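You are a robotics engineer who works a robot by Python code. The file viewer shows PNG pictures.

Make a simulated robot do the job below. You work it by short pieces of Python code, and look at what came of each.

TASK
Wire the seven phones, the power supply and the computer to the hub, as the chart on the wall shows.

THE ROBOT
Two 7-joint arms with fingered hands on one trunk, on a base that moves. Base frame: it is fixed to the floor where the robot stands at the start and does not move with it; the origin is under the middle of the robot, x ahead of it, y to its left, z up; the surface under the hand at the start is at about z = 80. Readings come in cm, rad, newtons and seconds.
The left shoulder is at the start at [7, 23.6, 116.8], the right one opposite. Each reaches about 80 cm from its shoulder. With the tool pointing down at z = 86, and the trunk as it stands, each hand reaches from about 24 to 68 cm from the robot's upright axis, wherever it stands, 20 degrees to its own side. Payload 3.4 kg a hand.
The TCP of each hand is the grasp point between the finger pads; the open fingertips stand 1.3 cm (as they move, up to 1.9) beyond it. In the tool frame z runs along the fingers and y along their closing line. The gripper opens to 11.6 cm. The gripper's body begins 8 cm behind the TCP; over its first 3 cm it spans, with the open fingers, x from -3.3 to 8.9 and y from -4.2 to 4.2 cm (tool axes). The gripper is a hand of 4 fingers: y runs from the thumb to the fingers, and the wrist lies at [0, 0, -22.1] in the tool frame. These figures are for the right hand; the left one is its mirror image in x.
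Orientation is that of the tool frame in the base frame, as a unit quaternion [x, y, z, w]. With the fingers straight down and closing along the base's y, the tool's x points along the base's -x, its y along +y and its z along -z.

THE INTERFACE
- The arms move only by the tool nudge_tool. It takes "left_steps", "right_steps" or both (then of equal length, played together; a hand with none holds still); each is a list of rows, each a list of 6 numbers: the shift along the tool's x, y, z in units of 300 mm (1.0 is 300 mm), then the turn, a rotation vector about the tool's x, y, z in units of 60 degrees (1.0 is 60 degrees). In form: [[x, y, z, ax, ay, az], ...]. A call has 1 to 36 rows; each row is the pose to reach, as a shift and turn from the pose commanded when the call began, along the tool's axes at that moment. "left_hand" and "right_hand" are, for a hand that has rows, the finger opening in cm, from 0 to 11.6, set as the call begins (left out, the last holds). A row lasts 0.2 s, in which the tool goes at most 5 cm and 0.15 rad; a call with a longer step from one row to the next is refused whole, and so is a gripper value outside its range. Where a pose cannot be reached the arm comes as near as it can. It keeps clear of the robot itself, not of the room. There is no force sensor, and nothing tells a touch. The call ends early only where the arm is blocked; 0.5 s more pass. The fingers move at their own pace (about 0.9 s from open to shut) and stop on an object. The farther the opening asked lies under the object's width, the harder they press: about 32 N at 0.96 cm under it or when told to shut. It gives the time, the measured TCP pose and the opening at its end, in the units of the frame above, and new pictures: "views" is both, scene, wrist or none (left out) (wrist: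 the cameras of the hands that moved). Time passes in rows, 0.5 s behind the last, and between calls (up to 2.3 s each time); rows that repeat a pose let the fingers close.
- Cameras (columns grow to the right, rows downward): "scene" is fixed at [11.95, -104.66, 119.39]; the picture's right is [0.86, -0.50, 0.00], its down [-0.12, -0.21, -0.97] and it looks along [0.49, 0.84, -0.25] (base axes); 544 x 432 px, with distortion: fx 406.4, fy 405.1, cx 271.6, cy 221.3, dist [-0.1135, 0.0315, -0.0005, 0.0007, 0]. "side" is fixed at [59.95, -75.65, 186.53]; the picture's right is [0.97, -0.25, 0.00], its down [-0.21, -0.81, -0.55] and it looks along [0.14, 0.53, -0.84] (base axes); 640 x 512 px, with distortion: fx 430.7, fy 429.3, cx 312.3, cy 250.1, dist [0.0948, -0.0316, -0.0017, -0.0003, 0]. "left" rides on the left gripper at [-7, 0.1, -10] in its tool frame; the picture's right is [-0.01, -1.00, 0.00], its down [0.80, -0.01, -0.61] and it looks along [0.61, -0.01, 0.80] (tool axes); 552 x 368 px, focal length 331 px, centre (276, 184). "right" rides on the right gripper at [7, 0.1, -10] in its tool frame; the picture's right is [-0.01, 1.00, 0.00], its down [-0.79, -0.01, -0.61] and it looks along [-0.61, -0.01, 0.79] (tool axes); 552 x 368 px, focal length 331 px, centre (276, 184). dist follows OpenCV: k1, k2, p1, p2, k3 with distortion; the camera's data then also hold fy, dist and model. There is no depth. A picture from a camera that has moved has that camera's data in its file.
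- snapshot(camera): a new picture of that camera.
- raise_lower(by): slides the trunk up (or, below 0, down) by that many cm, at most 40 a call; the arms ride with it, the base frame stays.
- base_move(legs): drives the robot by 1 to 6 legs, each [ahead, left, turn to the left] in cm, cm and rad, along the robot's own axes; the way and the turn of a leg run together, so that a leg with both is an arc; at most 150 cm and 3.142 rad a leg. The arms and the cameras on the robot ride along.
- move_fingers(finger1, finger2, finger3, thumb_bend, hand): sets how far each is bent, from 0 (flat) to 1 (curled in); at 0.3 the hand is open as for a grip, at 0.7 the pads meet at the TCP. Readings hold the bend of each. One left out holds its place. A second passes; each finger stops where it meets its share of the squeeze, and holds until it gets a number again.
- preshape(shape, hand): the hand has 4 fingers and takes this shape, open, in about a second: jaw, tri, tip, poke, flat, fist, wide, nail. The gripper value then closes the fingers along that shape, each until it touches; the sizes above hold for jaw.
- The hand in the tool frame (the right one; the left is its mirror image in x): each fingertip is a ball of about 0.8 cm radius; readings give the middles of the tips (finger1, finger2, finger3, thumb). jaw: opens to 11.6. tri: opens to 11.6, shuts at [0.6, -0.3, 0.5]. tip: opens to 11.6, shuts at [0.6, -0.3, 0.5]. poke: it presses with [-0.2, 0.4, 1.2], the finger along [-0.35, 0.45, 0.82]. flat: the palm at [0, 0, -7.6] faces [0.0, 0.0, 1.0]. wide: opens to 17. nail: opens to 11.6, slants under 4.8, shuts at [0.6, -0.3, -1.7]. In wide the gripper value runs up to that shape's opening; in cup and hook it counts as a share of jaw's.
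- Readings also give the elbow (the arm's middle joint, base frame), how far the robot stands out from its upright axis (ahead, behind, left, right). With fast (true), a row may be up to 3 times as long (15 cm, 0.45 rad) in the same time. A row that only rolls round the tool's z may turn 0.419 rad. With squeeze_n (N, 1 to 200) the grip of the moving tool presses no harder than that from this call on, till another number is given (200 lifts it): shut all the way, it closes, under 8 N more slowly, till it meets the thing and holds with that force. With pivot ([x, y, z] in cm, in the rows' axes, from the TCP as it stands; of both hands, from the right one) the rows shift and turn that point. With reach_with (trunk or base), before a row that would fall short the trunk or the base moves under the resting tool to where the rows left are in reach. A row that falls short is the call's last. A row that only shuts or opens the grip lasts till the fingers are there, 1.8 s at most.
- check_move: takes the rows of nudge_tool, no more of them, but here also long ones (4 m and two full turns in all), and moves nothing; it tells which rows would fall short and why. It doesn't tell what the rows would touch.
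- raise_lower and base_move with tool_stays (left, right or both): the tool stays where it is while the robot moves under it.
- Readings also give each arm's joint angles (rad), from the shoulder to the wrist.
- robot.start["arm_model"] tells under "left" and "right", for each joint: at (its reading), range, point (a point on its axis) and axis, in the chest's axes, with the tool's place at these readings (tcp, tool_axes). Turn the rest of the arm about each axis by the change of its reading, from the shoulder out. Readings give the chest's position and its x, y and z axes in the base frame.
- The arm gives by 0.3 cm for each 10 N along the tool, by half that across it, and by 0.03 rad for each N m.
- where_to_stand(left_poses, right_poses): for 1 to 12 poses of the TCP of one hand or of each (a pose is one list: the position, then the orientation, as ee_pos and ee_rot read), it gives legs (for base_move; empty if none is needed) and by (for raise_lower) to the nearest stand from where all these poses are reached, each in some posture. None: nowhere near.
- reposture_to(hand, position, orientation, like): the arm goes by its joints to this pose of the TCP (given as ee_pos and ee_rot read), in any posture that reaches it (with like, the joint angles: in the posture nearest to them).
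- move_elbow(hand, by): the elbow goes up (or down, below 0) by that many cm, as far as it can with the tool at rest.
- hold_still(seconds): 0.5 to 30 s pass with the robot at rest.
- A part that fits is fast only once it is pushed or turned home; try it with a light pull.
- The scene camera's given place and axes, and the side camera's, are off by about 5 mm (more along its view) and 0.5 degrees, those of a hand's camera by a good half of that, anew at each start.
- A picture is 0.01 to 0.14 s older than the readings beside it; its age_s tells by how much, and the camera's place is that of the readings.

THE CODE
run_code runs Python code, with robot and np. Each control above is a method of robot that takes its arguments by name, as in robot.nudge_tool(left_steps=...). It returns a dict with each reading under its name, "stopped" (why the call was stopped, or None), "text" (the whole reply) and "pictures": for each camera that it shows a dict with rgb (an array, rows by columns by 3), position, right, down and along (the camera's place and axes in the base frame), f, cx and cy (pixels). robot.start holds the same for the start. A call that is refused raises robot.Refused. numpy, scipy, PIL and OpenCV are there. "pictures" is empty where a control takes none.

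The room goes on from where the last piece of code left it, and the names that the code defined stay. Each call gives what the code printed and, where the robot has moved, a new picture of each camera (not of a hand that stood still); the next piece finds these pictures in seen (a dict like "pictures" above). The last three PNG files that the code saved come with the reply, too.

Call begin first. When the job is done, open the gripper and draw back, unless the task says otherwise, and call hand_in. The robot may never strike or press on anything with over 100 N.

Request:
begin()

```text
The code runs in /workdir/runs/start0.
t: 0.0
left_ee_pos: [52.55, 6.67, 115.59]
left_ee_rot: [0.0, 1.0, 0.001, 0.0]
left_gripper_width: 11.6
left_shape: jaw
left_bend: [0.3, 0.3, 0.3, 0.3]
left_fingertips: [[-1.89, 6.59, 0.53], [1.88, 6.6, 0.48], [1.9, -6.61, 0.48], [-2.02, -6.63, 0.5]]
left_joint angles: [1.946, 0.232, -1.464, 1.061, -1.333, 1.909, -0.682]
left_elbow: [32.66, 26.99, 126.71]
right_ee_pos: [36.58, -30.25, 115.46]
right_ee_rot: [-0.001, 1.0, 0.001, -0.001]
right_gripper_width: 11.59
right_shape: jaw
right_bend: [0.3, 0.3, 0.3, 0.3]
right_fingertips: [[1.9, 6.55, 0.53], [-1.91, 6.58, 0.52], [-1.96, -6.63, 0.44], [1.88, -6.6, 0.53]]
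right_joint angles: [0.031, 2.272, 0.353, 1.981, -0.784, 1.581, 2.105]
right_elbow: [9.24, -43.55, 135.68]
trunk travel left (down, up): [-67.5, 26.5]
robot x, y, heading: [0.15, -0.22, -0.005]
stands out: [62.2, 26.3, 33.9, 51.7]
chest position: [0.3, -0.15, 116.82]
chest axes: [[1.0, 0.0, -0.0025], [0.0, 1.0, 0.0009], [0.0025, -0.0009, 1.0]]
at 0 s; pictures: scene, right, left, side
```

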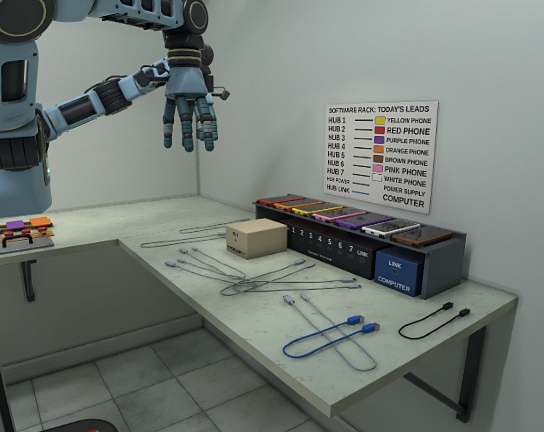

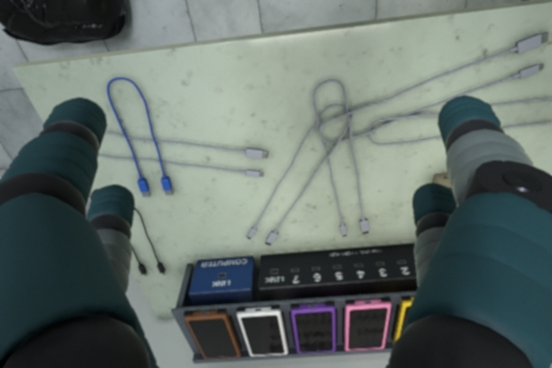

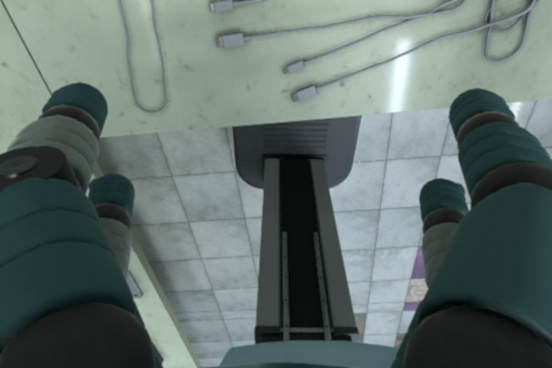

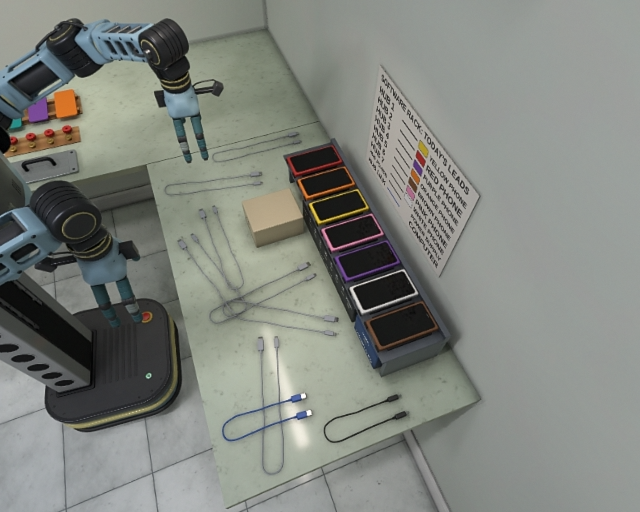

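```python
from PIL import Image
import cv2, json
print(robot.start.keys())
for k,v in robot.start['pictures'].items():
    print(k,{a:(b if a!='rgb' else b.shape) for a,b in v.items()})
def crop(p,box,s,name):
    im=Image.fromarray(p['rgb']).crop(box); im=im.resize((int(im.width*s),int(im.height*s)),Image.LANCZOS); im.save(name)
P=robot.start['pictures']
crop(P['scene'],(310,90,450,220),7,'a.png')
crop(P['scene'],(200,180,500,350),4.5,'b.png')
crop(P['side'],(140,110,480,500),3.5,'c.png')
print(robot.start['arm_model'])
```

```text
dict_keys(['stopped', 'text', 't', 'left_ee_pos', 'left_ee_rot', 'left_gripper_width', 'left_shape', 'left_bend', 'left_fingertips', 'left_joint angles', 'left_elbow', 'right_ee_pos', 'right_ee_rot', 'right_gripper_width', 'right_shape', 'right_bend', 'right_fingertips', 'right_joint angles', 'right_elbow', 'trunk travel left (down, up)', 'robot x, y, heading', 'stands out', 'chest position', 'chest axes', 'pictures', 'arm_model'])
scene {'position': array([  11.95, -104.66,  119.39]), 'right': array([ 0.864 , -0.5034,  0.    ]), 'down': array([-0.1244, -0.2135, -0.969 ]), 'along': array([ 0.4878,  0.8372, -0.2471]), 'f': 406.4, 'cx': 271.6, 'cy': 221.3, 'fy': 405.1, 'dist': array([-0.1135,  0.0315, -0.0005,  0.0007,  0.    ]), 'model': 'radial', 'age_s': 0.096, 'rgb': (432, 544, 3)}
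right {'position': array([ 29.66, -30.24, 125.54]), 'right': array([0.0087, 1.    , 0.0017]), 'down': array([ 0.7949, -0.0079,  0.6068]), 'along': array([ 0.6068, -0.0039, -0.7949]), 'f': 331.0, 'cx': 276.0, 'cy': 184.0, 'age_s': 0.043, 'rgb': (368, 552, 3)}
left {'position': array([ 59.61,   6.82, 125.64]), 'right': array([ 7.9e-03, -1.0e+00, -1.0e-04]), 'down': array([-0.7938, -0.0063,  0.6081]), 'along': array([-0.6081, -0.0046, -0.7938]), 'f': 331.0, 'cx': 276.0, 'cy': 184.0, 'age_s': 0.031, 'rgb': (368, 552, 3)}
side {'position': array([ 59.95, -75.65, 186.53]), 'right': array([ 0.9685, -0.2492,  0.    ]), 'down': array([-0.2087, -0.8111, -0.5464]), 'along': array([ 0.1361,  0.5292, -0.8375]), 'f': 430.7, 'cx': 312.3, 'cy': 250.1, 'fy': 429.3, 'dist': array([ 0.0948, -0.0316, -0.0017, -0.0003,  0.    ]), 'model': 'radial', 'age_s': 0.087, 'rgb': (512, 640, 3)}
{'left': {'at': [1.94587, 0.23195, -1.46433, 1.06046, -1.3343, 1.90991, -0.68173], 'range': [[-1.15192, 2.96706], [-0.40143, 2.56563], [-2.56563, 2.56563], [0.03491, 2.51327], [-2.86234, 2.86234], [-2.00713, 2.00713], [-3.00197, 3.00197]], 'point': [[6.71, 17.03, 0.01], [6.71, 23.72, 0.0], [14.13, 25.61, 2.95], [31.95, 27.24, 10.34], [39.73, 22.06, 14.24], [51.97, 6.96, 21.17], [51.99, 6.95, 15.67]], 'axis': [[0.0, -1.0, 0.0009], [-0.3687, 0.0009, 0.9295], [-0.9047, -0.2301, -0.3586], [0.3893, -0.1043, -0.9152], [-0.5931, 0.7319, -0.3357], [0.7764, 0.6303, 0.0025], [-0.0039, 0.0009, 1.0]], 'slides': [False, False, False, False, False, False, False], 'tcp': [52.05, 6.94, -0.98], 'tool_axes': [[-1.0, -0.0001, -0.0039], [-0.0001, 1.0, -0.0009], [0.0039, -0.0009, -1.0]]}, 'right': {'at': [0.03089, 2.27259, 0.35273, 1.98008, -0.78383, 1.58127, 2.10399], 'range': [[-1.15192, 2.96706], [-0.40143, 2.56563], [-2.56563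, 2.56563], [0.03491, 2.51327], [-2.86234, 2.86234], [-2.00713, 2.00713], [-3.00197, 3.00197]], 'point': [[6.71, -16.81, 0.04], [6.71, -23.5, 0.05], [6.53, -29.76, 5.35], [8.78, -43.73, 18.56], [18.15, -40.54, 20.72], [35.91, -30.05, 21.0], [35.93, -30.05, 15.5]], 'axis': [[0.0, -1.0, 0.0009], [-0.9994, 0.0, -0.0333], [-0.0215, -0.7631, 0.6459], [-0.3692, 0.6065, 0.7042], [0.8609, 0.5086, 0.0133], [-0.5086, 0.861, -0.0025], [0.0037, -0.0007, -1.0]], 'slides': [False, False, False, False, False, False, False], 'tcp': [36.0, -30.06, -1.14], 'tool_axes': [[-1.0, -0.0004, -0.0037], [-0.0004, 1.0, -0.0007], [0.0037, -0.0007, -1.0]]}}
at 0 s; pictures: a.png, b.png, c.png
```

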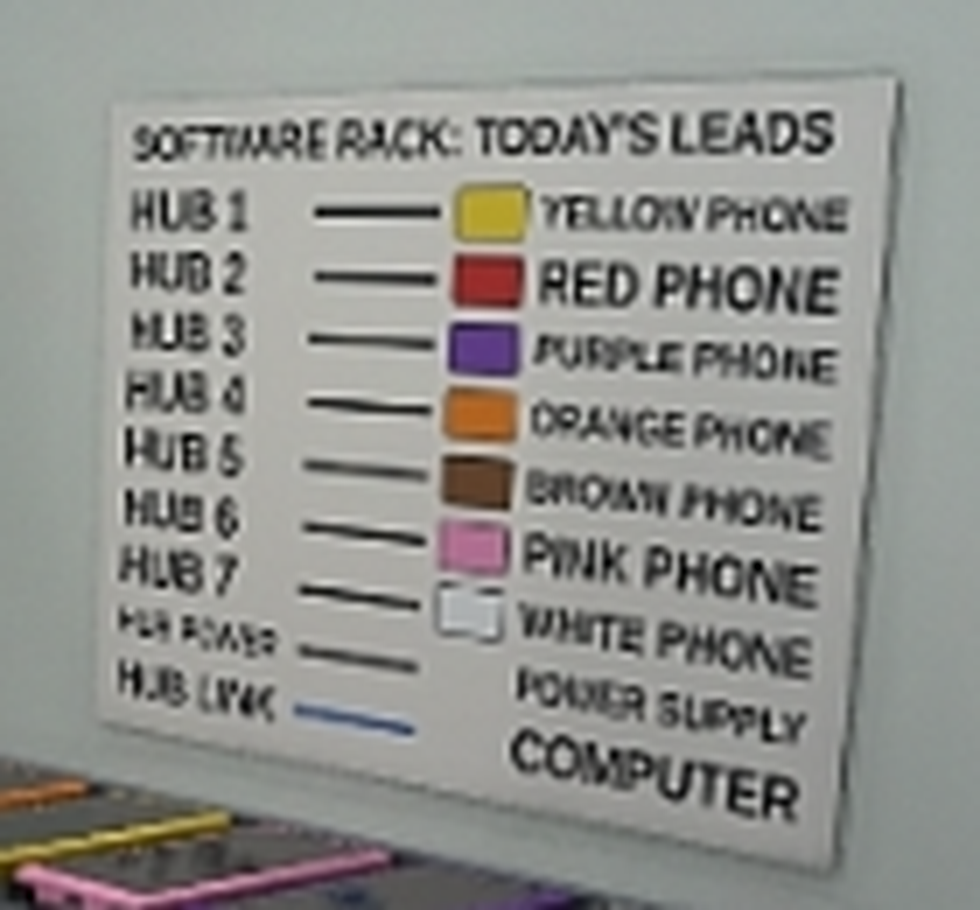

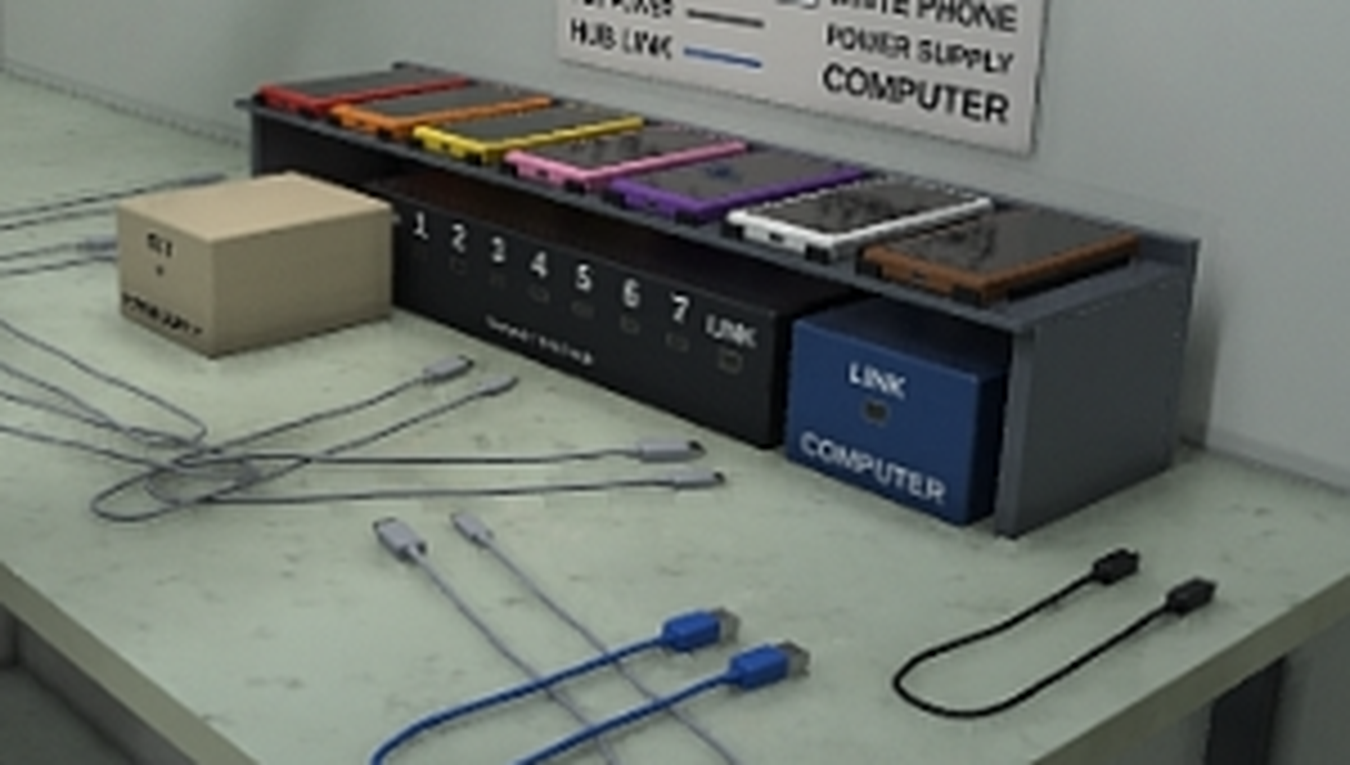

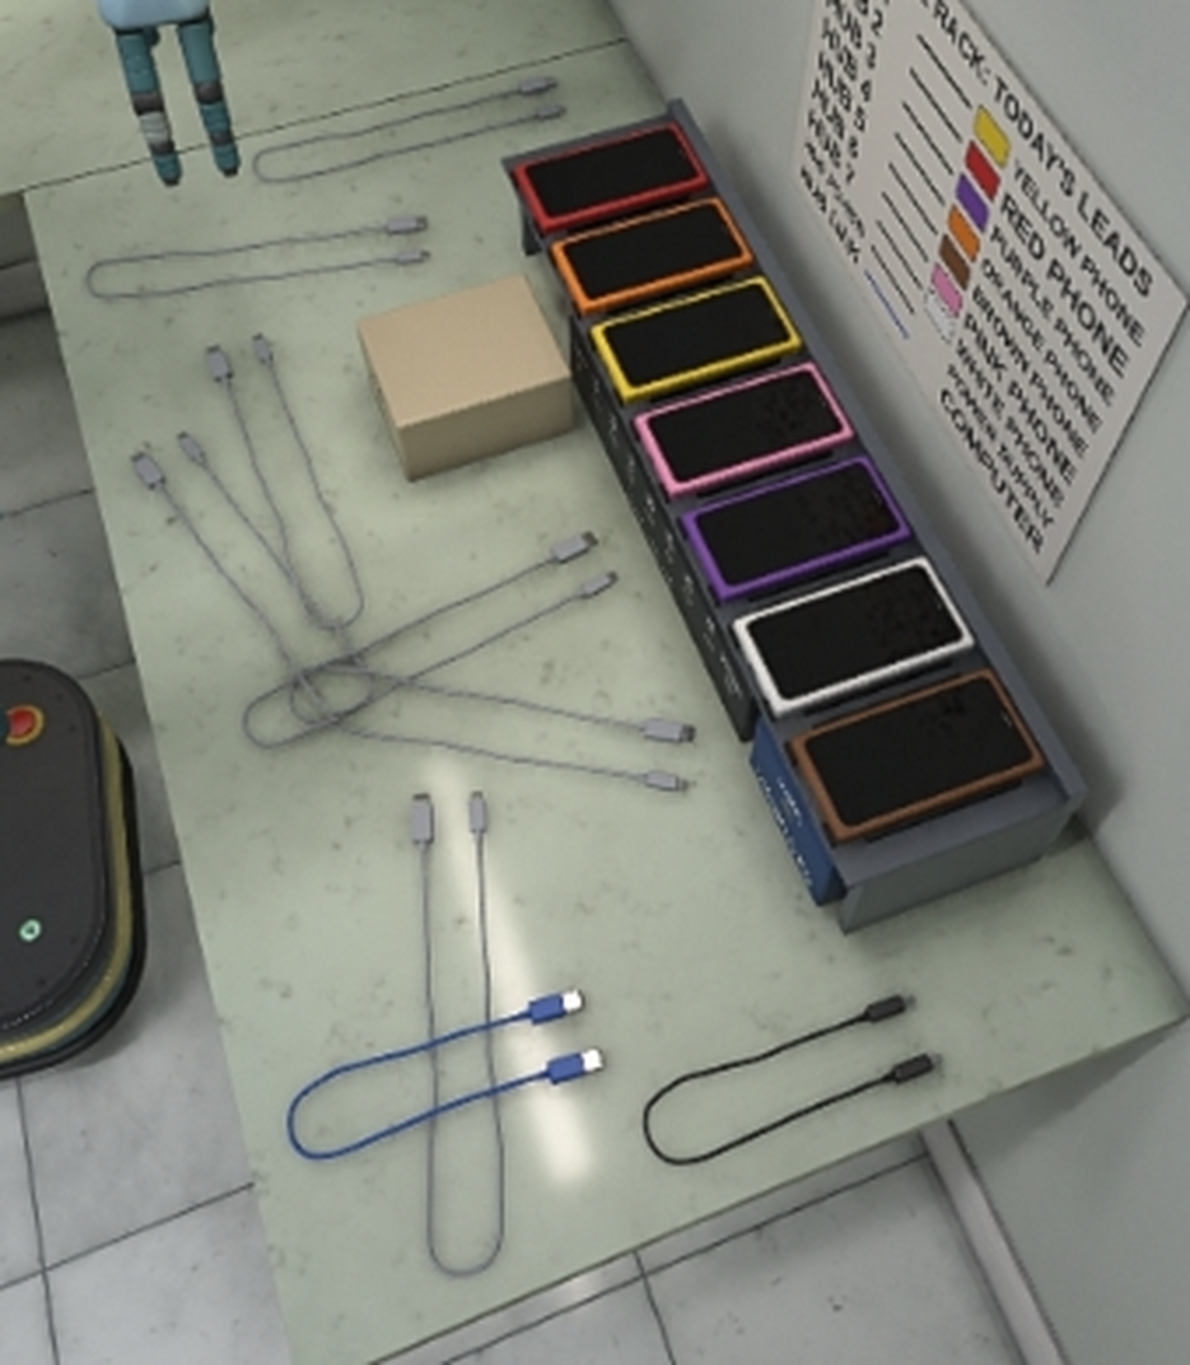

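```python
import time
from scipy.spatial.transform import Rotation as Rot, Slerp
from scipy.optimize import least_squares
np.set_printoptions(precision=3,suppress=True,linewidth=160)
def camR(p): 
    return np.array([p['right'],p['down'],p['along']],float)
def Kd(p):
    K=np.array([[p['f'],0,p['cx']],[0,p.get('fy',p['f']),p['cy']],[0,0,1.]])
    d=np.array(p.get('dist',np.zeros(5)),float)
    return K,d
def proj(p,X):
    X=np.atleast_2d(np.array(X,float)); c=(X-p['position'])@camR(p).T
    K,d=Kd(p)
    uv,_=cv2.projectPoints(c,np.zeros(3),np.zeros(3),K,d)
    return uv.reshape(-1,2).squeeze()
def ray(p,uv):
    K,d=Kd(p)
    n=cv2.undistortPoints(np.array(uv,float).reshape(1,1,2),K,d).ravel()
    v=np.array([n[0],n[1],1.])@camR(p); return v/np.linalg.norm(v)
def onz(p,uv,z):
    r=ray(p,uv); return p['position']+r*(z-p['position'][2])/r[2]
def onplane(p,uv,p0,n):
    r=ray(p,uv); n=np.array(n,float); return p['position']+r*((np.array(p0)-p['position'])@n)/(r@n)
def tri(obs):
    A=np.zeros((3,3));b=np.zeros(3)
    for p,uv in obs:
        r=ray(p,uv);M=np.eye(3)-np.outer(r,r);A+=M;b+=M@p['position']
    X=np.linalg.solve(A,b)
    return X,[np.round(proj(p,X)-uv,1) for p,uv in obs]
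S0=P['scene'];D0=P['side']
sc=lambda x,y:(200+x/4.5-.5,180+y/4.5-.5)
sd=lambda x,y:(140+x/3.5-.5,110+y/3.5-.5)
print('shelf front right top',tri([(S0,sc(1020,328)),(D0,sd(835,880))]))
print('rack front right bottom',tri([(S0,sc(1010,537)),(D0,sd(848,933))]))
print('rack back right top',tri([(S0,sc(1197,240)),(D0,sd(1085,790))]))
print('shelf front left',tri([(S0,sc(237,102)),(D0,sd(502,160))]))
print('psu front right bottom',tri([(S0,sc(215,357)),(D0,sd(412,480))]))
print('psu front right top',tri([(S0,sc(212,240)),(D0,sd(398,427))]))
print('psu front left top',tri([(S0,sc(117,207)),(D0,sd(357,323))]))
print('psu back right top',tri([(S0,sc(392,203)),(D0,sd(570,372))]))
print('hub front right bottom',tri([(S0,sc(768,447)),(D0,sd(745,742))]))
print('blue plug',tri([(S0,sc(690,630)),(D0,sd(546,1007))]))
print('black plug',tri([(S0,sc(1115,567)),(D0,sd(884,1008))]))
for uv in [(20,195),(250,1185),(1188,1015),(630,40)]: print(onz(D0,sd(*uv),80))
```

```text
shelf front right top (array([ 82.892, -48.776,  91.063]), [array([-4.4, -0.9]), array([3.5, 2.8])])
rack front right bottom (array([ 84.981, -48.678,  79.146]), [array([-1.7, -0.4]), array([1.3, 1.1])])
rack back right top (array([100.065, -47.141,  92.541]), [array([-2.5, -0.4]), array([2.2, 1.7])])
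shelf front left (array([75.997, 20.231, 90.902]), [array([-2. , -0.8]), array([2.2, 1.2])])
psu front right bottom (array([62.218, -3.064, 79.317]), [array([-1.9, -0.7]), array([1.7, 0.9])])
psu front right top (array([61.977, -3.285, 87.422]), [array([-2.1, -0.8]), array([2., 1.])])
psu front left top (array([60.572,  8.491, 87.104]), [array([-1.9, -0.8]), array([1.9, 0.9])])
psu back right top (array([76.716, -1.418, 87.505]), [array([-2.1, -0.7]), array([2.1, 1.2])])
hub front right bottom (array([ 82.387, -33.214,  79.371]), [array([-2.2, -0.6]), array([1.7, 1.2])])
blue plug (array([ 63.166, -48.59 ,  79.942]), [array([-2.3, -0.7]), array([1.6, 1.2])])
black plug (array([ 85.591, -54.382,  79.661]), [array([-2.7, -0.6]), array([1.9, 1.7])])
[31.883 38.191 80.   ]
[ 42.125 -54.049  80.   ]
[104.884 -59.214  80.   ]
[93.797 45.422 80.   ]
at 0 s; pictures: none, as the robot has not moved
```

```python
ST=dict(robot.start)
def upd(r):
    for k,v in r.items():
        if k not in('pictures',): ST[k]=v
    if r.get('stopped'): print('STOPPED:',r['stopped'])
    return r
def pose(h):
    return np.array(ST[h+'_ee_pos'],float),Rot.from_quat(ST[h+'_ee_rot'])
def rows_to(p0,R0,way,step=4.0,astep=0.12):
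    rows=[];pa,Ra=p0,R0
    for w in way:
        pb,Rb=np.array(w[0],float),w[1]
        st=w[2] if len(w)>2 else step
        rv=(Ra.inv()*Rb).as_rotvec()
        n=max(1,int(np.ceil(max(np.linalg.norm(pb-pa)/st,np.linalg.norm(rv)/astep))))
        for i in range(1,n+1):
            p=pa+(pb-pa)*i/n;R=Ra*Rot.from_rotvec(rv*i/n)
            rows.append((p,R))
        pa,Ra=pb,Rb
    return rows
def rel(p0,R0,rows):
    return [list(R0.inv().apply(p-p0)/30)+list((R0.inv()*R).as_rotvec()/np.radians(60)) for p,R in rows]
r=upd(robot.preshape(shape='nail',hand='right'))
print(r['text'])
p=robot.snapshot(camera='right')
print(p.keys())
```

```text
t: 0.9
left_ee_pos: [52.52, 6.65, 115.54]
left_ee_rot: [0.0, 1.0, 0.001, 0.0]
left_gripper_width: 11.6
left_shape: jaw
left_bend: [0.3, 0.3, 0.3, 0.3]
left_fingertips: [[-1.89, 6.59, 0.53], [1.88, 6.6, 0.48], [1.9, -6.61, 0.48], [-2.02, -6.63, 0.5]]
left_joint angles: [1.946, 0.232, -1.464, 1.061, -1.333, 1.909, -0.681]
left_elbow: [32.66, 26.99, 126.71]
right_ee_pos: [36.53, -30.25, 115.49]
right_ee_rot: [-0.001, 1.0, 0.001, -0.001]
right_gripper_width: 11.59
right_shape: nail
right_bend: [0.3, 0.3, 0.3, 0.3]
right_fingertips: [[1.9, 6.55, 0.53], [-1.91, 6.58, 0.52], [-1.96, -6.63, 0.44], [1.88, -6.6, 0.53]]
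right_joint angles: [0.031, 2.272, 0.353, 1.979, -0.782, 1.583, 2.103]
right_elbow: [9.24, -43.55, 135.68]
trunk travel left (down, up): [-67.5, 26.5]
robot x, y, heading: [0.15, -0.22, -0.005]
stands out: [62.2, 26.3, 33.9, 51.7]
chest position: [0.3, -0.15, 116.82]
chest axes: [[1.0, 0.0, -0.0025], [0.0, 1.0, 0.0009], [0.0025, -0.0009, 1.0]]
dict_keys(['stopped', 'text', 'taken', 'pictures'])
at 1 s; pictures: scene, side
```

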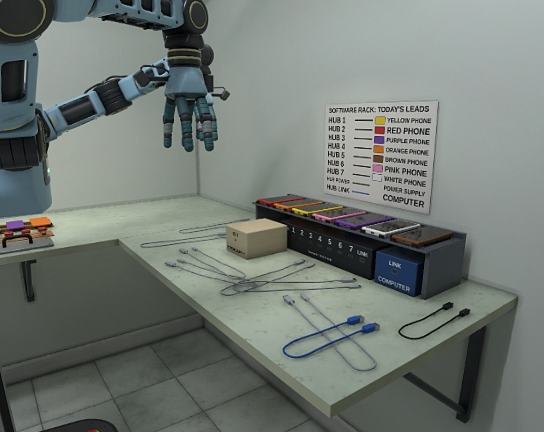

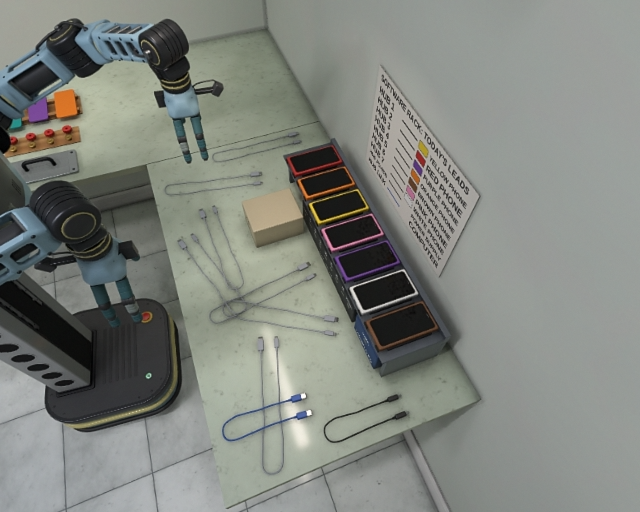

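```python
def grip(h,w,n=3,**kw):
    r=upd(robot.nudge_tool(**{h+'_steps':[[0]*6]*n,h+'_hand':w},**kw)); return r
def snap(c):
    return robot.snapshot(camera=c)['pictures'][c]
def tile(ims,name,cols=2,s=1):
    ims=[np.array(i) for i in ims]
    H=max(i.shape[0] for i in ims);W=max(i.shape[1] for i in ims)
    rws=(len(ims)+cols-1)//cols
    o=np.zeros((H*rws,W*cols,3),np.uint8)
    for k,i in enumerate(ims): o[(k//cols)*H:(k//cols)*H+i.shape[0],(k%cols)*W:(k%cols)*W+i.shape[1]]=i
    im=Image.fromarray(o)
    if s!=1: im=im.resize((int(im.width*s),int(im.height*s)),Image.LANCZOS)
    im.save(name)
def cr(p,box,s):
    im=Image.fromarray(p['rgb']).crop(box); return np.array(im.resize((int(im.width*s),int(im.height*s)),Image.BICUBIC))
ims=[];ims2=[]
for shape in ['nail','tip']:
  upd(robot.preshape(shape=shape,hand='right'))
  for w in [4.8,2.5,1.2]:
    grip('right',w); print(shape,w,ST['right_gripper_width'],ST['right_fingertips'],ST['right_bend'])
    ims.append(snap('right')['rgb']); ims2.append(cr(snap('scene'),(130,40,250,170),4))
tile(ims,'a.png',3);tile(ims2,'b.png',3)
```

```text
nail 4.8 4.8 [[1.85, 2.81, -1.41], [-1.94, 2.84, -1.36], [-1.84, -2.8, -1.41], [1.82, -2.9, -1.25]] [0.58, 0.58, 0.58, 0.48]
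nail 2.5 2.49 [[1.89, 2.09, -1.66], [-1.87, 2.1, -1.69], [-1.96, -2.11, -1.65], [1.94, -2.0, -1.64]] [0.65, 0.65, 0.65, 0.48]
nail 1.2 1.18 [[1.88, 1.27, -1.81], [-1.87, 1.28, -1.74], [-1.86, -1.34, -1.79], [1.97, -1.34, -1.68]] [0.73, 0.73, 0.73, 0.48]
tip 4.8 4.72 [[1.86, 3.08, 0.39], [-1.87, 3.16, 0.45], [-1.86, -3.13, 0.42], [1.91, -3.16, 0.49]] [0.54, 0.54, 0.54, 0.54]
tip 2.5 2.47 [[1.98, 1.95, 0.39], [-1.85, 1.99, 0.4], [-1.96, -1.93, 0.39], [1.87, -2.03, 0.48]] [0.62, 0.62, 0.62, 0.61]
tip 1.2 1.25 [[1.94, 1.37, 0.37], [-1.89, 1.39, 0.45], [-1.92, -1.42, 0.38], [1.92, -1.36, 0.48]] [0.66, 0.66, 0.66, 0.66]
at 12 s; pictures: scene, right, side, a.png, b.png
```

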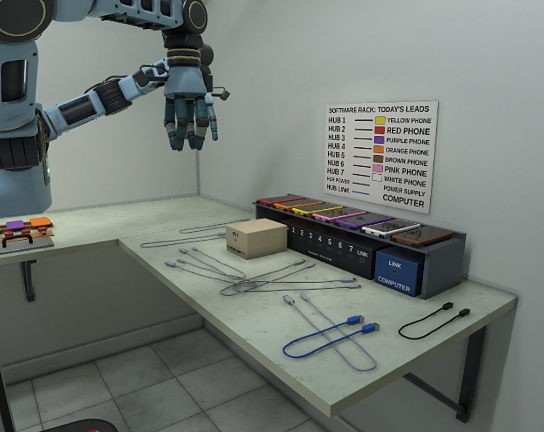

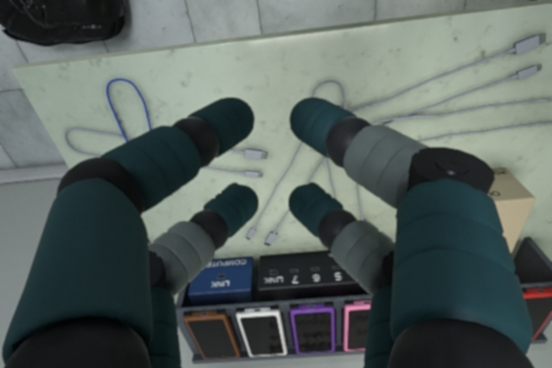

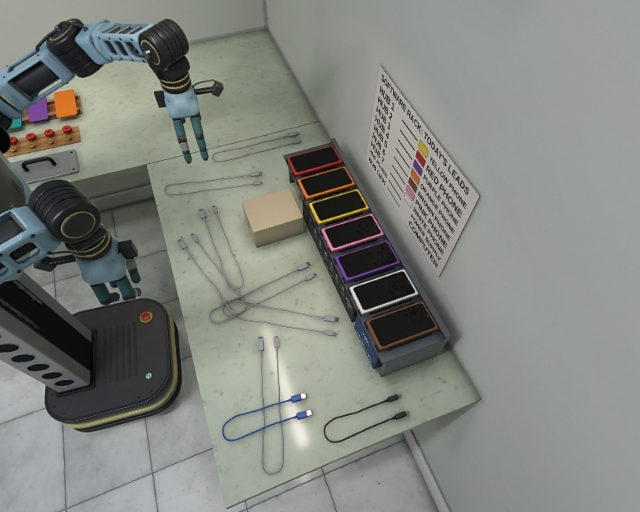

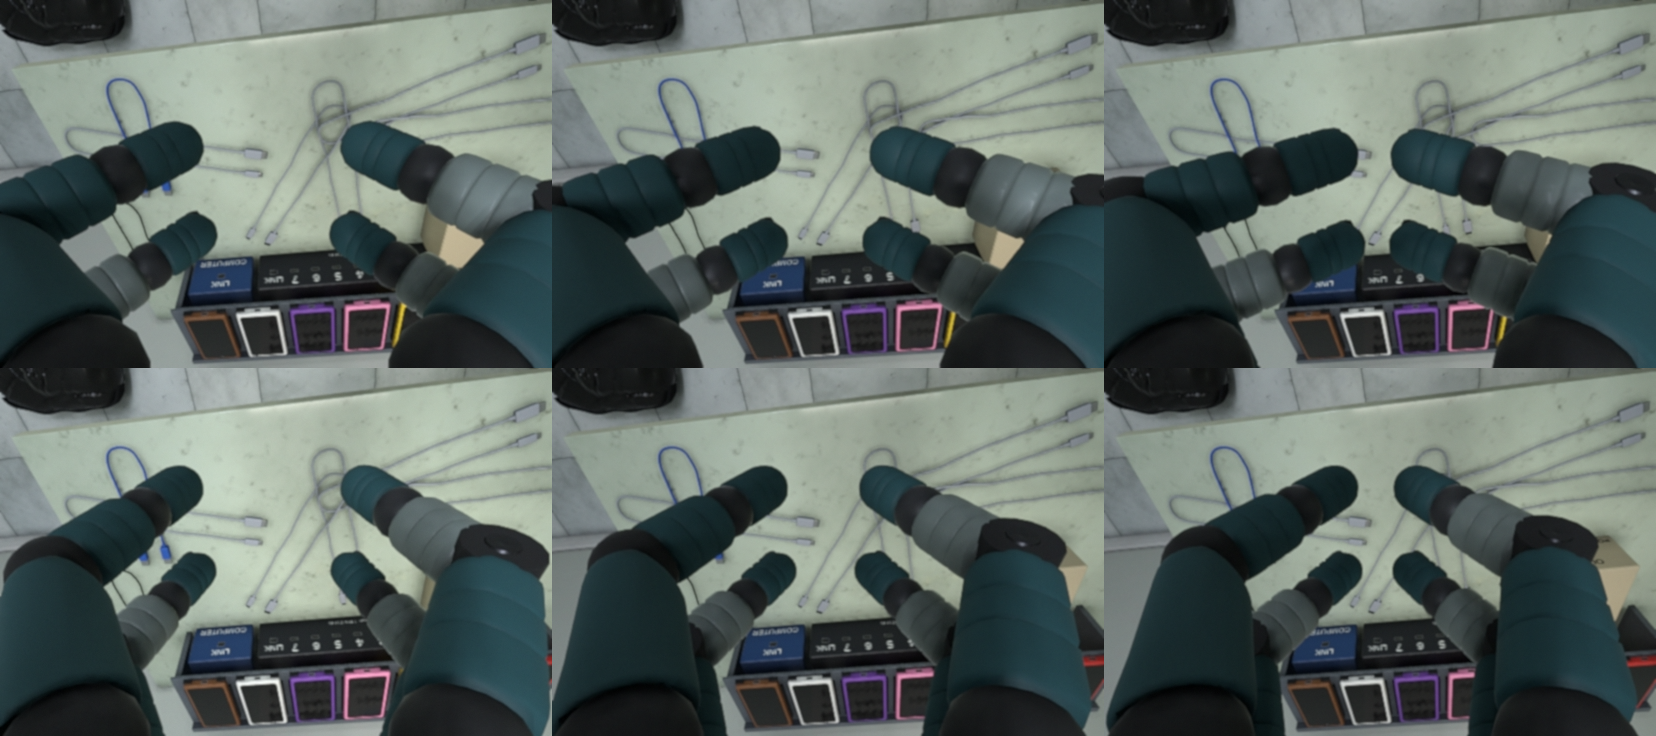

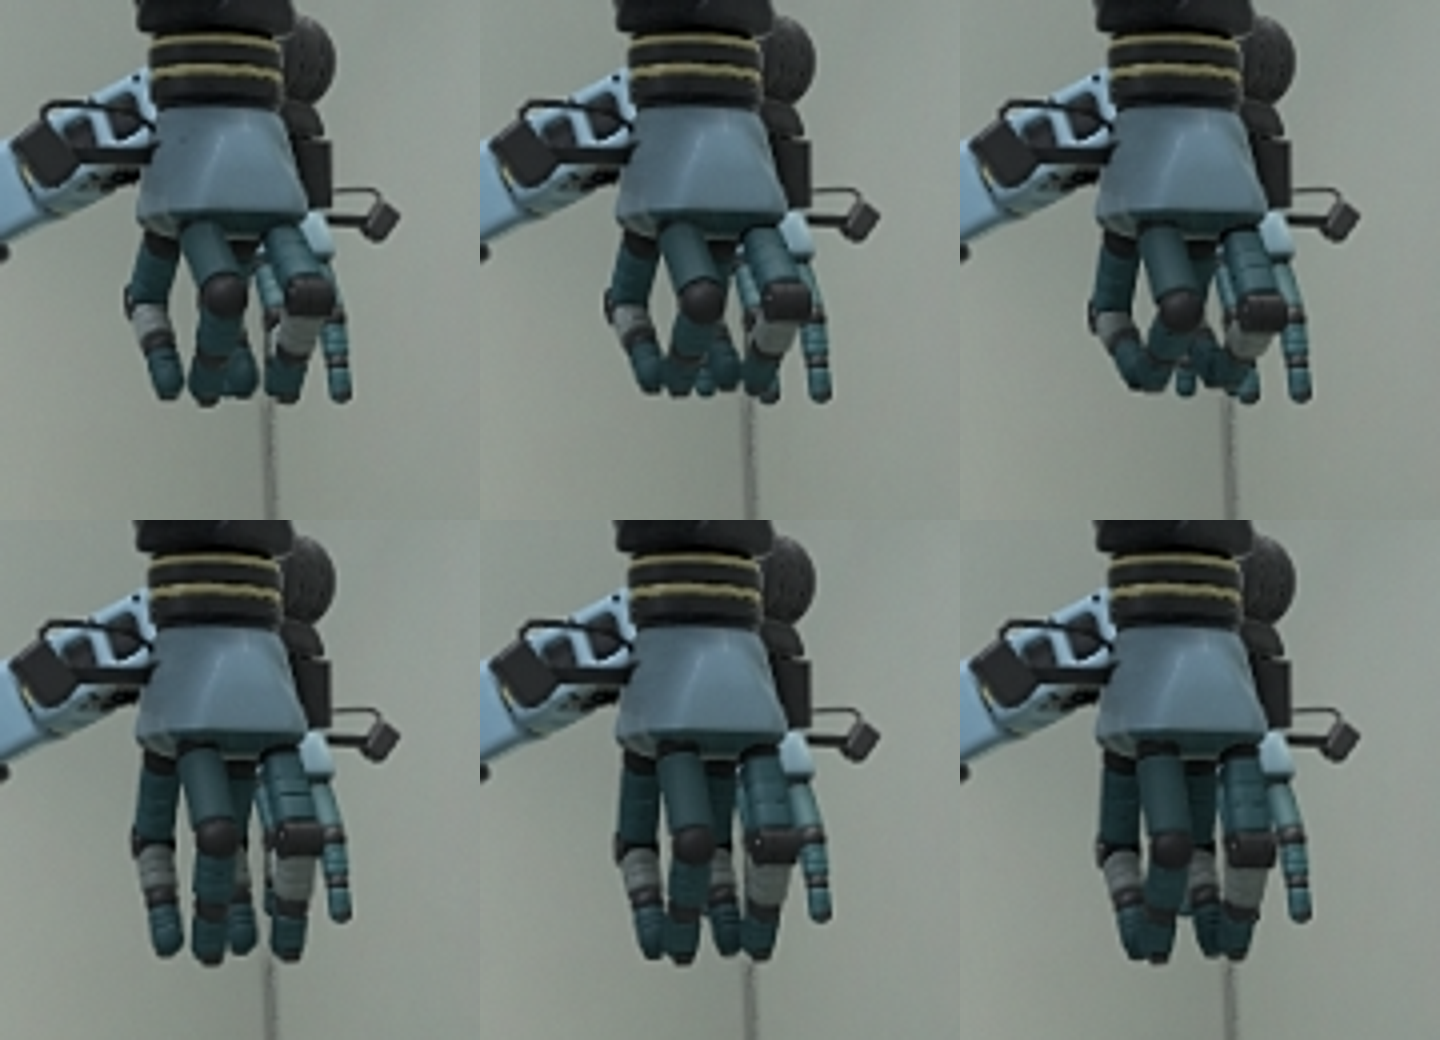

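```python
upd(robot.preshape(shape='jaw',hand='right'))
for b in [0.0,0.1,0.2,0.4,0.55]:
    upd(robot.move_fingers(finger1=b,thumb_bend=b,finger2=0.62,finger3=0.62,hand='right'))
    print(b,ST['right_fingertips'],ST['right_bend'],ST['right_gripper_width'])
upd(robot.move_fingers(finger1=1,thumb_bend=1,finger2=0.62,finger3=0.62,hand='right'))
print(1,ST['right_fingertips'],ST['right_bend'])
ims=[snap('right')['rgb']]
upd(robot.move_fingers(finger1=0,thumb_bend=0,hand='right'))
ims.append(snap('right')['rgb'])
upd(robot.preshape(shape='wide',hand='right'));print(ST['right_fingertips'],ST['right_bend'])
ims.append(snap('right')['rgb'])
upd(robot.preshape(shape='tri',hand='right'));grip('right',1.2);print(ST['right_fingertips'],ST['right_bend'])
ims.append(snap('right')['rgb'])
upd(robot.preshape(shape='wide',hand='right'))
tile(ims,'a.png')
r=upd(robot.base_move(legs=[[18,-5,0.1]]));print(r['text'])
```

```text
0.0 [[1.88, 9.24, -1.09], [-1.94, 2.08, 0.53], [-1.9, -2.08, 0.51], [1.87, -9.22, -1.15]] [0.0, 0.61, 0.61, 0.0] 16.9
0.1 [[1.92, 8.42, -0.48], [-1.92, 2.0, 0.53], [-1.87, -2.05, 0.46], [1.9, -8.41, -0.51]] [0.1, 0.62, 0.62, 0.12] 15.33
0.2 [[2.01, 7.54, 0.1], [-1.92, 2.0, 0.53], [-1.87, -2.05, 0.46], [1.92, -7.55, 0.05]] [0.19, 0.62, 0.62, 0.15] 13.65
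0.4 [[1.85, 5.37, 0.54], [-1.92, 2.0, 0.53], [-1.87, -2.05, 0.46], [1.89, -5.17, 0.56]] [0.38, 0.62, 0.62, 0.4] 9.07
0.55 [[1.89, 3.02, 0.51], [-1.92, 2.0, 0.53], [-1.87, -2.05, 0.46], [1.87, -3.06, 0.48]] [0.55, 0.62, 0.62, 0.55] 4.52
1 [[1.87, 2.03, 0.31], [-1.92, 2.0, 0.53], [-1.87, -2.05, 0.46], [1.9, 1.28, -1.04]] [0.62, 0.62, 0.62, 0.92]
[[1.92, 9.38, -1.34], [-1.91, 9.29, -1.22], [-1.9, -9.19, -1.18], [1.93, -9.36, -1.31]] [0.0, 0.0, 0.0, 0.0]
[[1.85, 1.35, 0.43], [-1.98, 1.25, 0.53], [-1.89, -1.29, 0.5], [1.94, -1.36, 0.5]] [0.67, 0.66, 0.66, 0.66]
t: 29.4
left_ee_pos: [69.42, 7.99, 115.65]
left_ee_rot: [-0.053, 0.999, 0.001, 0.0]
left_gripper_width: 11.6
left_shape: jaw
left_bend: [0.3, 0.3, 0.3, 0.3]
left_fingertips: [[-1.89, 6.59, 0.53], [1.88, 6.6, 0.48], [1.9, -6.61, 0.48], [-2.02, -6.63, 0.5]]
left_joint angles: [1.946, 0.23, -1.464, 1.059, -1.333, 1.911, -0.682]
left_elbow: [47.16, 26.22, 127.12]
right_ee_pos: [57.25, -30.3, 115.5]
right_ee_rot: [-0.052, 0.999, 0.001, -0.001]
right_gripper_width: 16.9
right_shape: wide
right_bend: [0.0, 0.0, 0.0, 0.0]
right_fingertips: [[1.91, 9.32, -1.31], [-1.94, 9.35, -1.28], [-1.95, -9.31, -1.23], [1.92, -9.51, -1.37]]
right_joint angles: [0.035, 2.272, 0.354, 1.983, -0.78, 1.583, 2.107]
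right_elbow: [31.51, -46.91, 135.21]
trunk travel left (down, up): [-67.5, 26.5]
robot x, y, heading: [18.28, -4.57, 0.102]
stands out: [62.1, 26.3, 33.9, 51.7]
chest position: [18.21, -4.19, 116.86]
chest axes: [[0.9946, 0.1041, -0.0017], [-0.1041, 0.9946, 0.0008], [0.0018, -0.0006, 1.0]]
at 29 s; pictures: scene, right, left, side, a.png
```

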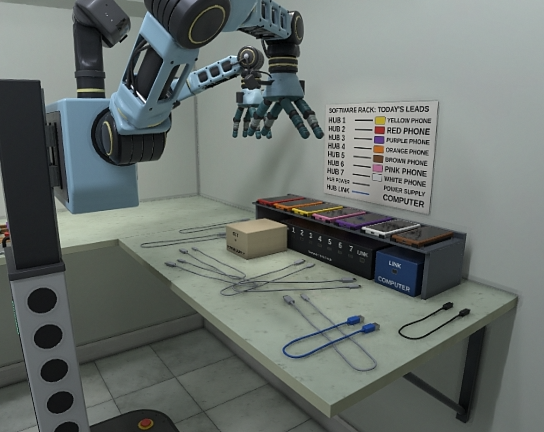

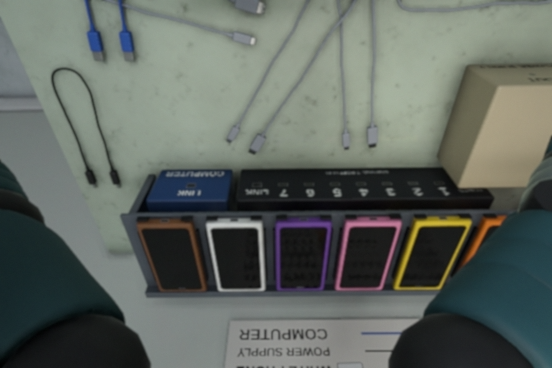

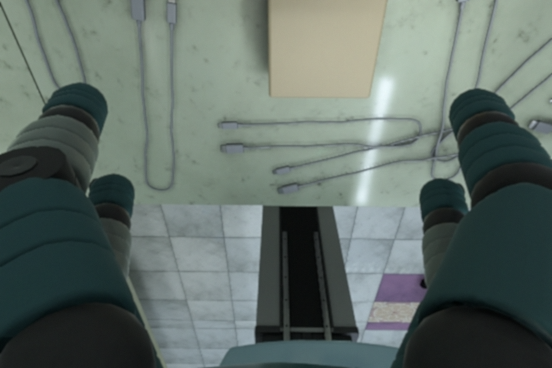

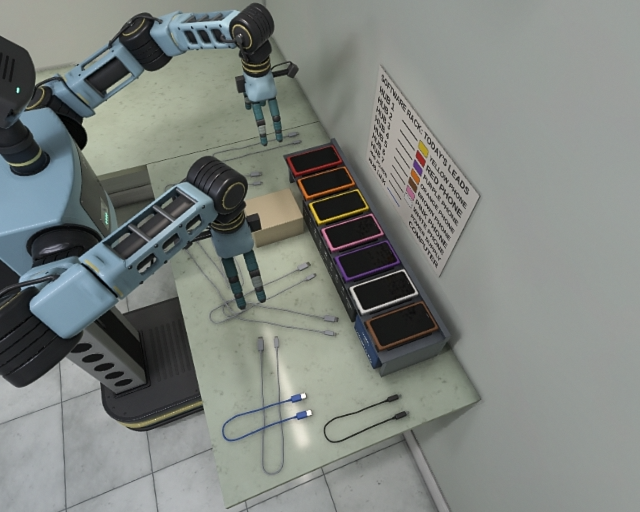

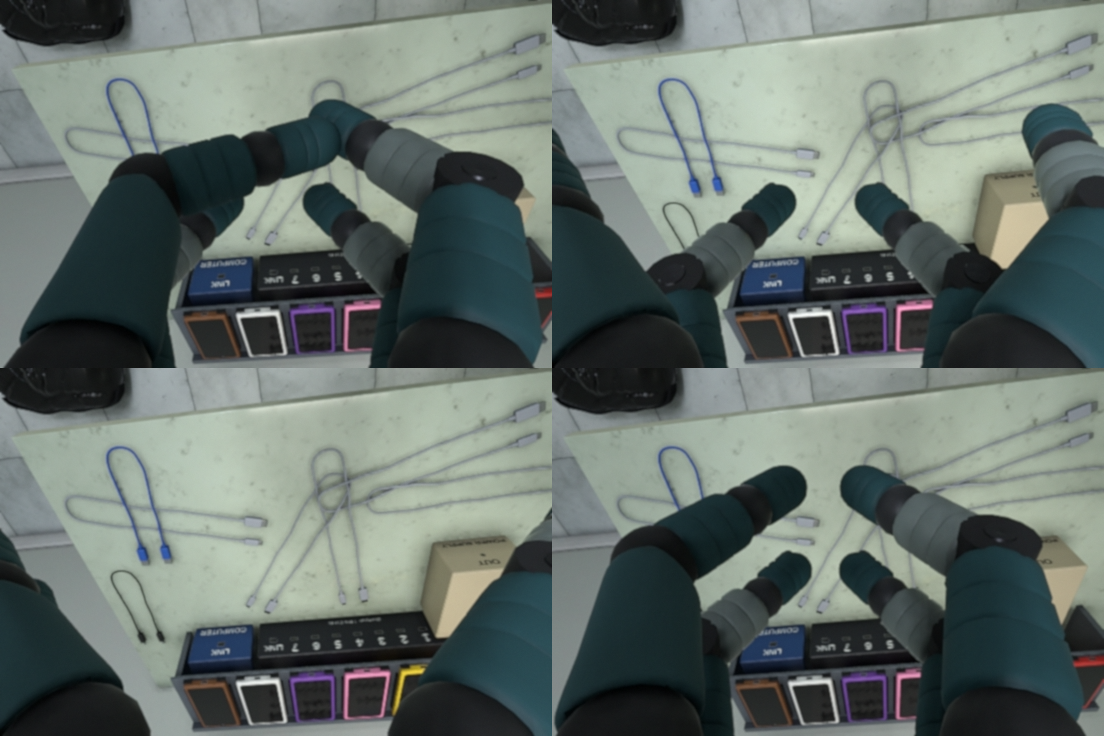

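```python
PSI=0.102;O=np.array([82.39,-33.2,0])
RW=Rot.from_euler('z',PSI)
def W(u,v,z): return O+RW.apply([u,v,z])
def toW(X): return RW.inv().apply(np.array(X)-O)
R0=Rot.from_quat([0,1,0,0])
def RT(yaw=0,tilt=0,roll=0,h='right'):
    # yaw in degrees from rack normal, tilt: hand leans back, roll about forward axis
    R=Rot.from_euler('z',PSI+np.radians(yaw))*Rot.from_euler('x',np.radians(roll))*Rot.from_euler('y',-np.radians(tilt))*R0
    if h=='left': R=R*Rot.from_euler('z',np.pi)
    return R
def go(h,way,hand=None,step=4.0,astep=0.12,hold=0,check=False,quiet=False,**kw):
    if isinstance(way,tuple): way=[way]
    p0,Rr=pose(h)
    rows=rows_to(p0,Rr,way,step,astep); rows+= [rows[-1]]*hold
    if check:
        print(robot.check_move(**{h+'_steps':rel(p0,Rr,rows_to(p0,Rr,way,12,0.5))})['text']);return
    while rows:
        ch,rows=rows[:36],rows[36:]
        p0,Rr=pose(h)
        a={h+'_steps':rel(p0,Rr,ch)}
        if hand is not None: a[h+'_hand']=hand
        r=upd(robot.nudge_tool(**a,**kw))
        p,R=pose(h)
        e=np.linalg.norm(p-ch[-1][0]);ea=(R.inv()*ch[-1][1]).magnitude()
        if (e>0.3 or ea>0.03) and not quiet: print('off target',h,np.round(p-ch[-1][0],2),round(ea,3), [l for l in r['text'].split('\n') if not l.startswith(('left_','right_','t:','trunk','robot x','stands','chest'))])
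        if r.get('stopped') or e>2: break
    return r
def flip(p):
    q=dict(p);q['rgb']=np.ascontiguousarray(p['rgb'][::-1,::-1]);q['right']=-np.array(p['right']);q['down']=-np.array(p['down'])
    q['cx']=275.5;q['cy']=183.5;return q
def shot(h):
    q=flip(snap(h)); q['tp'],q['tR']=pose(h); q['h']=h; return q
SV=[]
go('right',(W(-8,-5,92),RT(0,35)),check=True)
go('right',(W(-8,-5,92),RT(0,35)))
SV.append(shot('right'))
print(ST['right_joint angles'],ST['right_elbow'])
tile([SV[0]['rgb']],'a.png',1,2.5)
```

```text
every row is in reach
right fingertips at the last pose, as now bent (base frame): [[71.8, -29.9, 92.0], [74.9, -29.7, 94.2], [76.8, -48.2, 94.2], [73.7, -48.7, 92.1]]
[-0.508, 1.967, 0.094, 1.92, -1.841, 0.529, 2.334] [37.71, -51.0, 124.75]
at 32 s; pictures: scene, right, side, a.png
```

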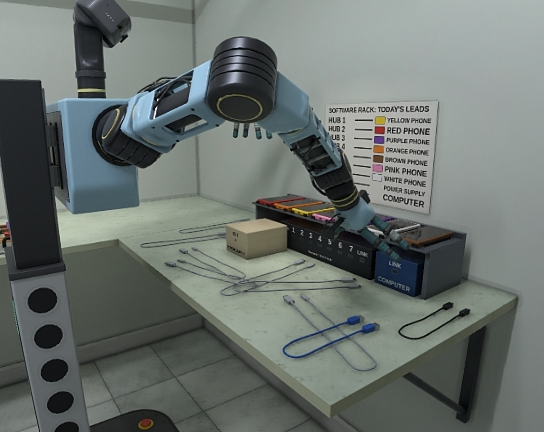

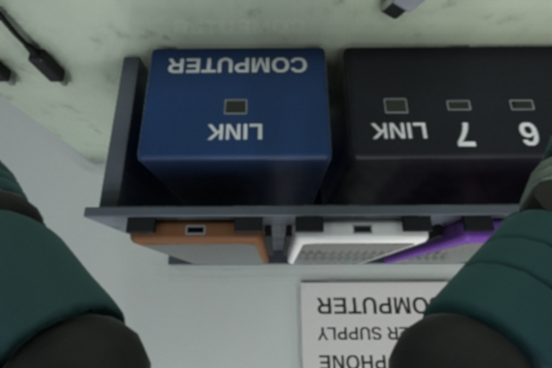

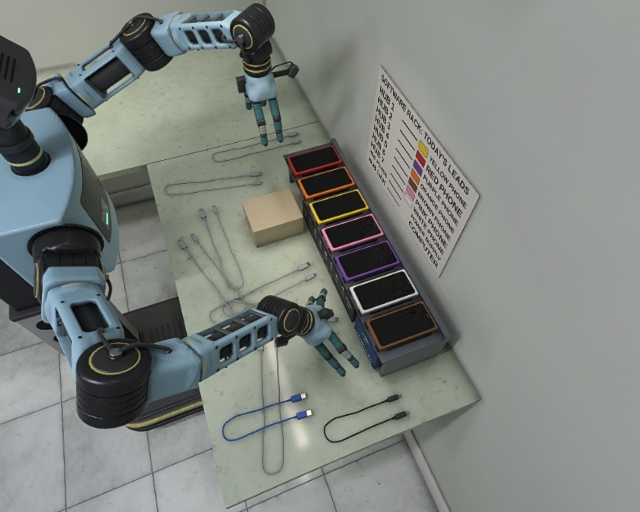

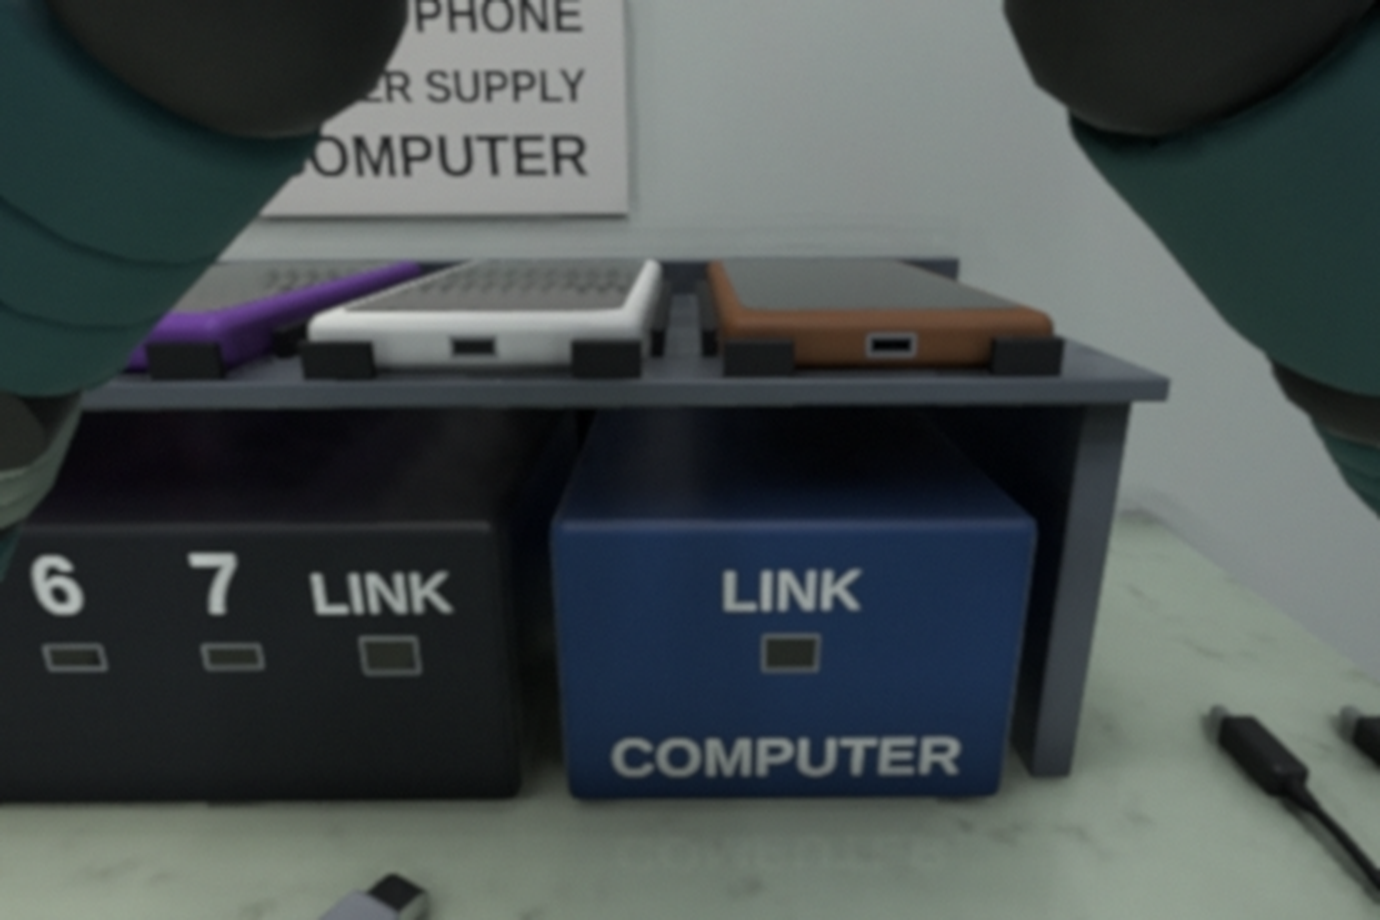

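```python
for (u,v,z,yaw,tilt) in [(-7,6,88,0,30),(-8,14,92,0,35),(-9,19,91,12,30),(-9,27,97,0,25),(-8,38,97,0,35),(-8,47,97,0,35)]:
    go('right',(W(u,v,z),RT(yaw,tilt)))
    SV.append(shot('right'))
    print(ST['right_joint angles'],ST['right_elbow'])
    if v==19: break
tile([s['rgb'] for s in SV[1:]],'a.png',2,1.6)
print(toW(pose('left')[0]))
```

```text
off target right [-0.09  0.21  0.45] 0.006 ["right joints allow a turn about the tool's z of: [0.349, -6.109]"]
[-0.918, 2.258, 0.445, 1.955, -2.023, 0.611, 2.84] [45.62, -45.2, 125.99]
off target right [-0.24 -0.29 -0.37] 0.001 ["right joints allow a turn about the tool's z of: [0.0, -6.283]"]
[-1.105, 2.215, 0.813, 2.11, -2.204, 0.916, 3.014] [46.49, -45.62, 123.02]
[-1.101, 2.367, 0.81, 2.04, -2.021, 0.796, 2.827] [48.77, -42.48, 124.47]
[ -8.496  42.406 115.44 ]
at 36 s; pictures: scene, right, side, a.png
```

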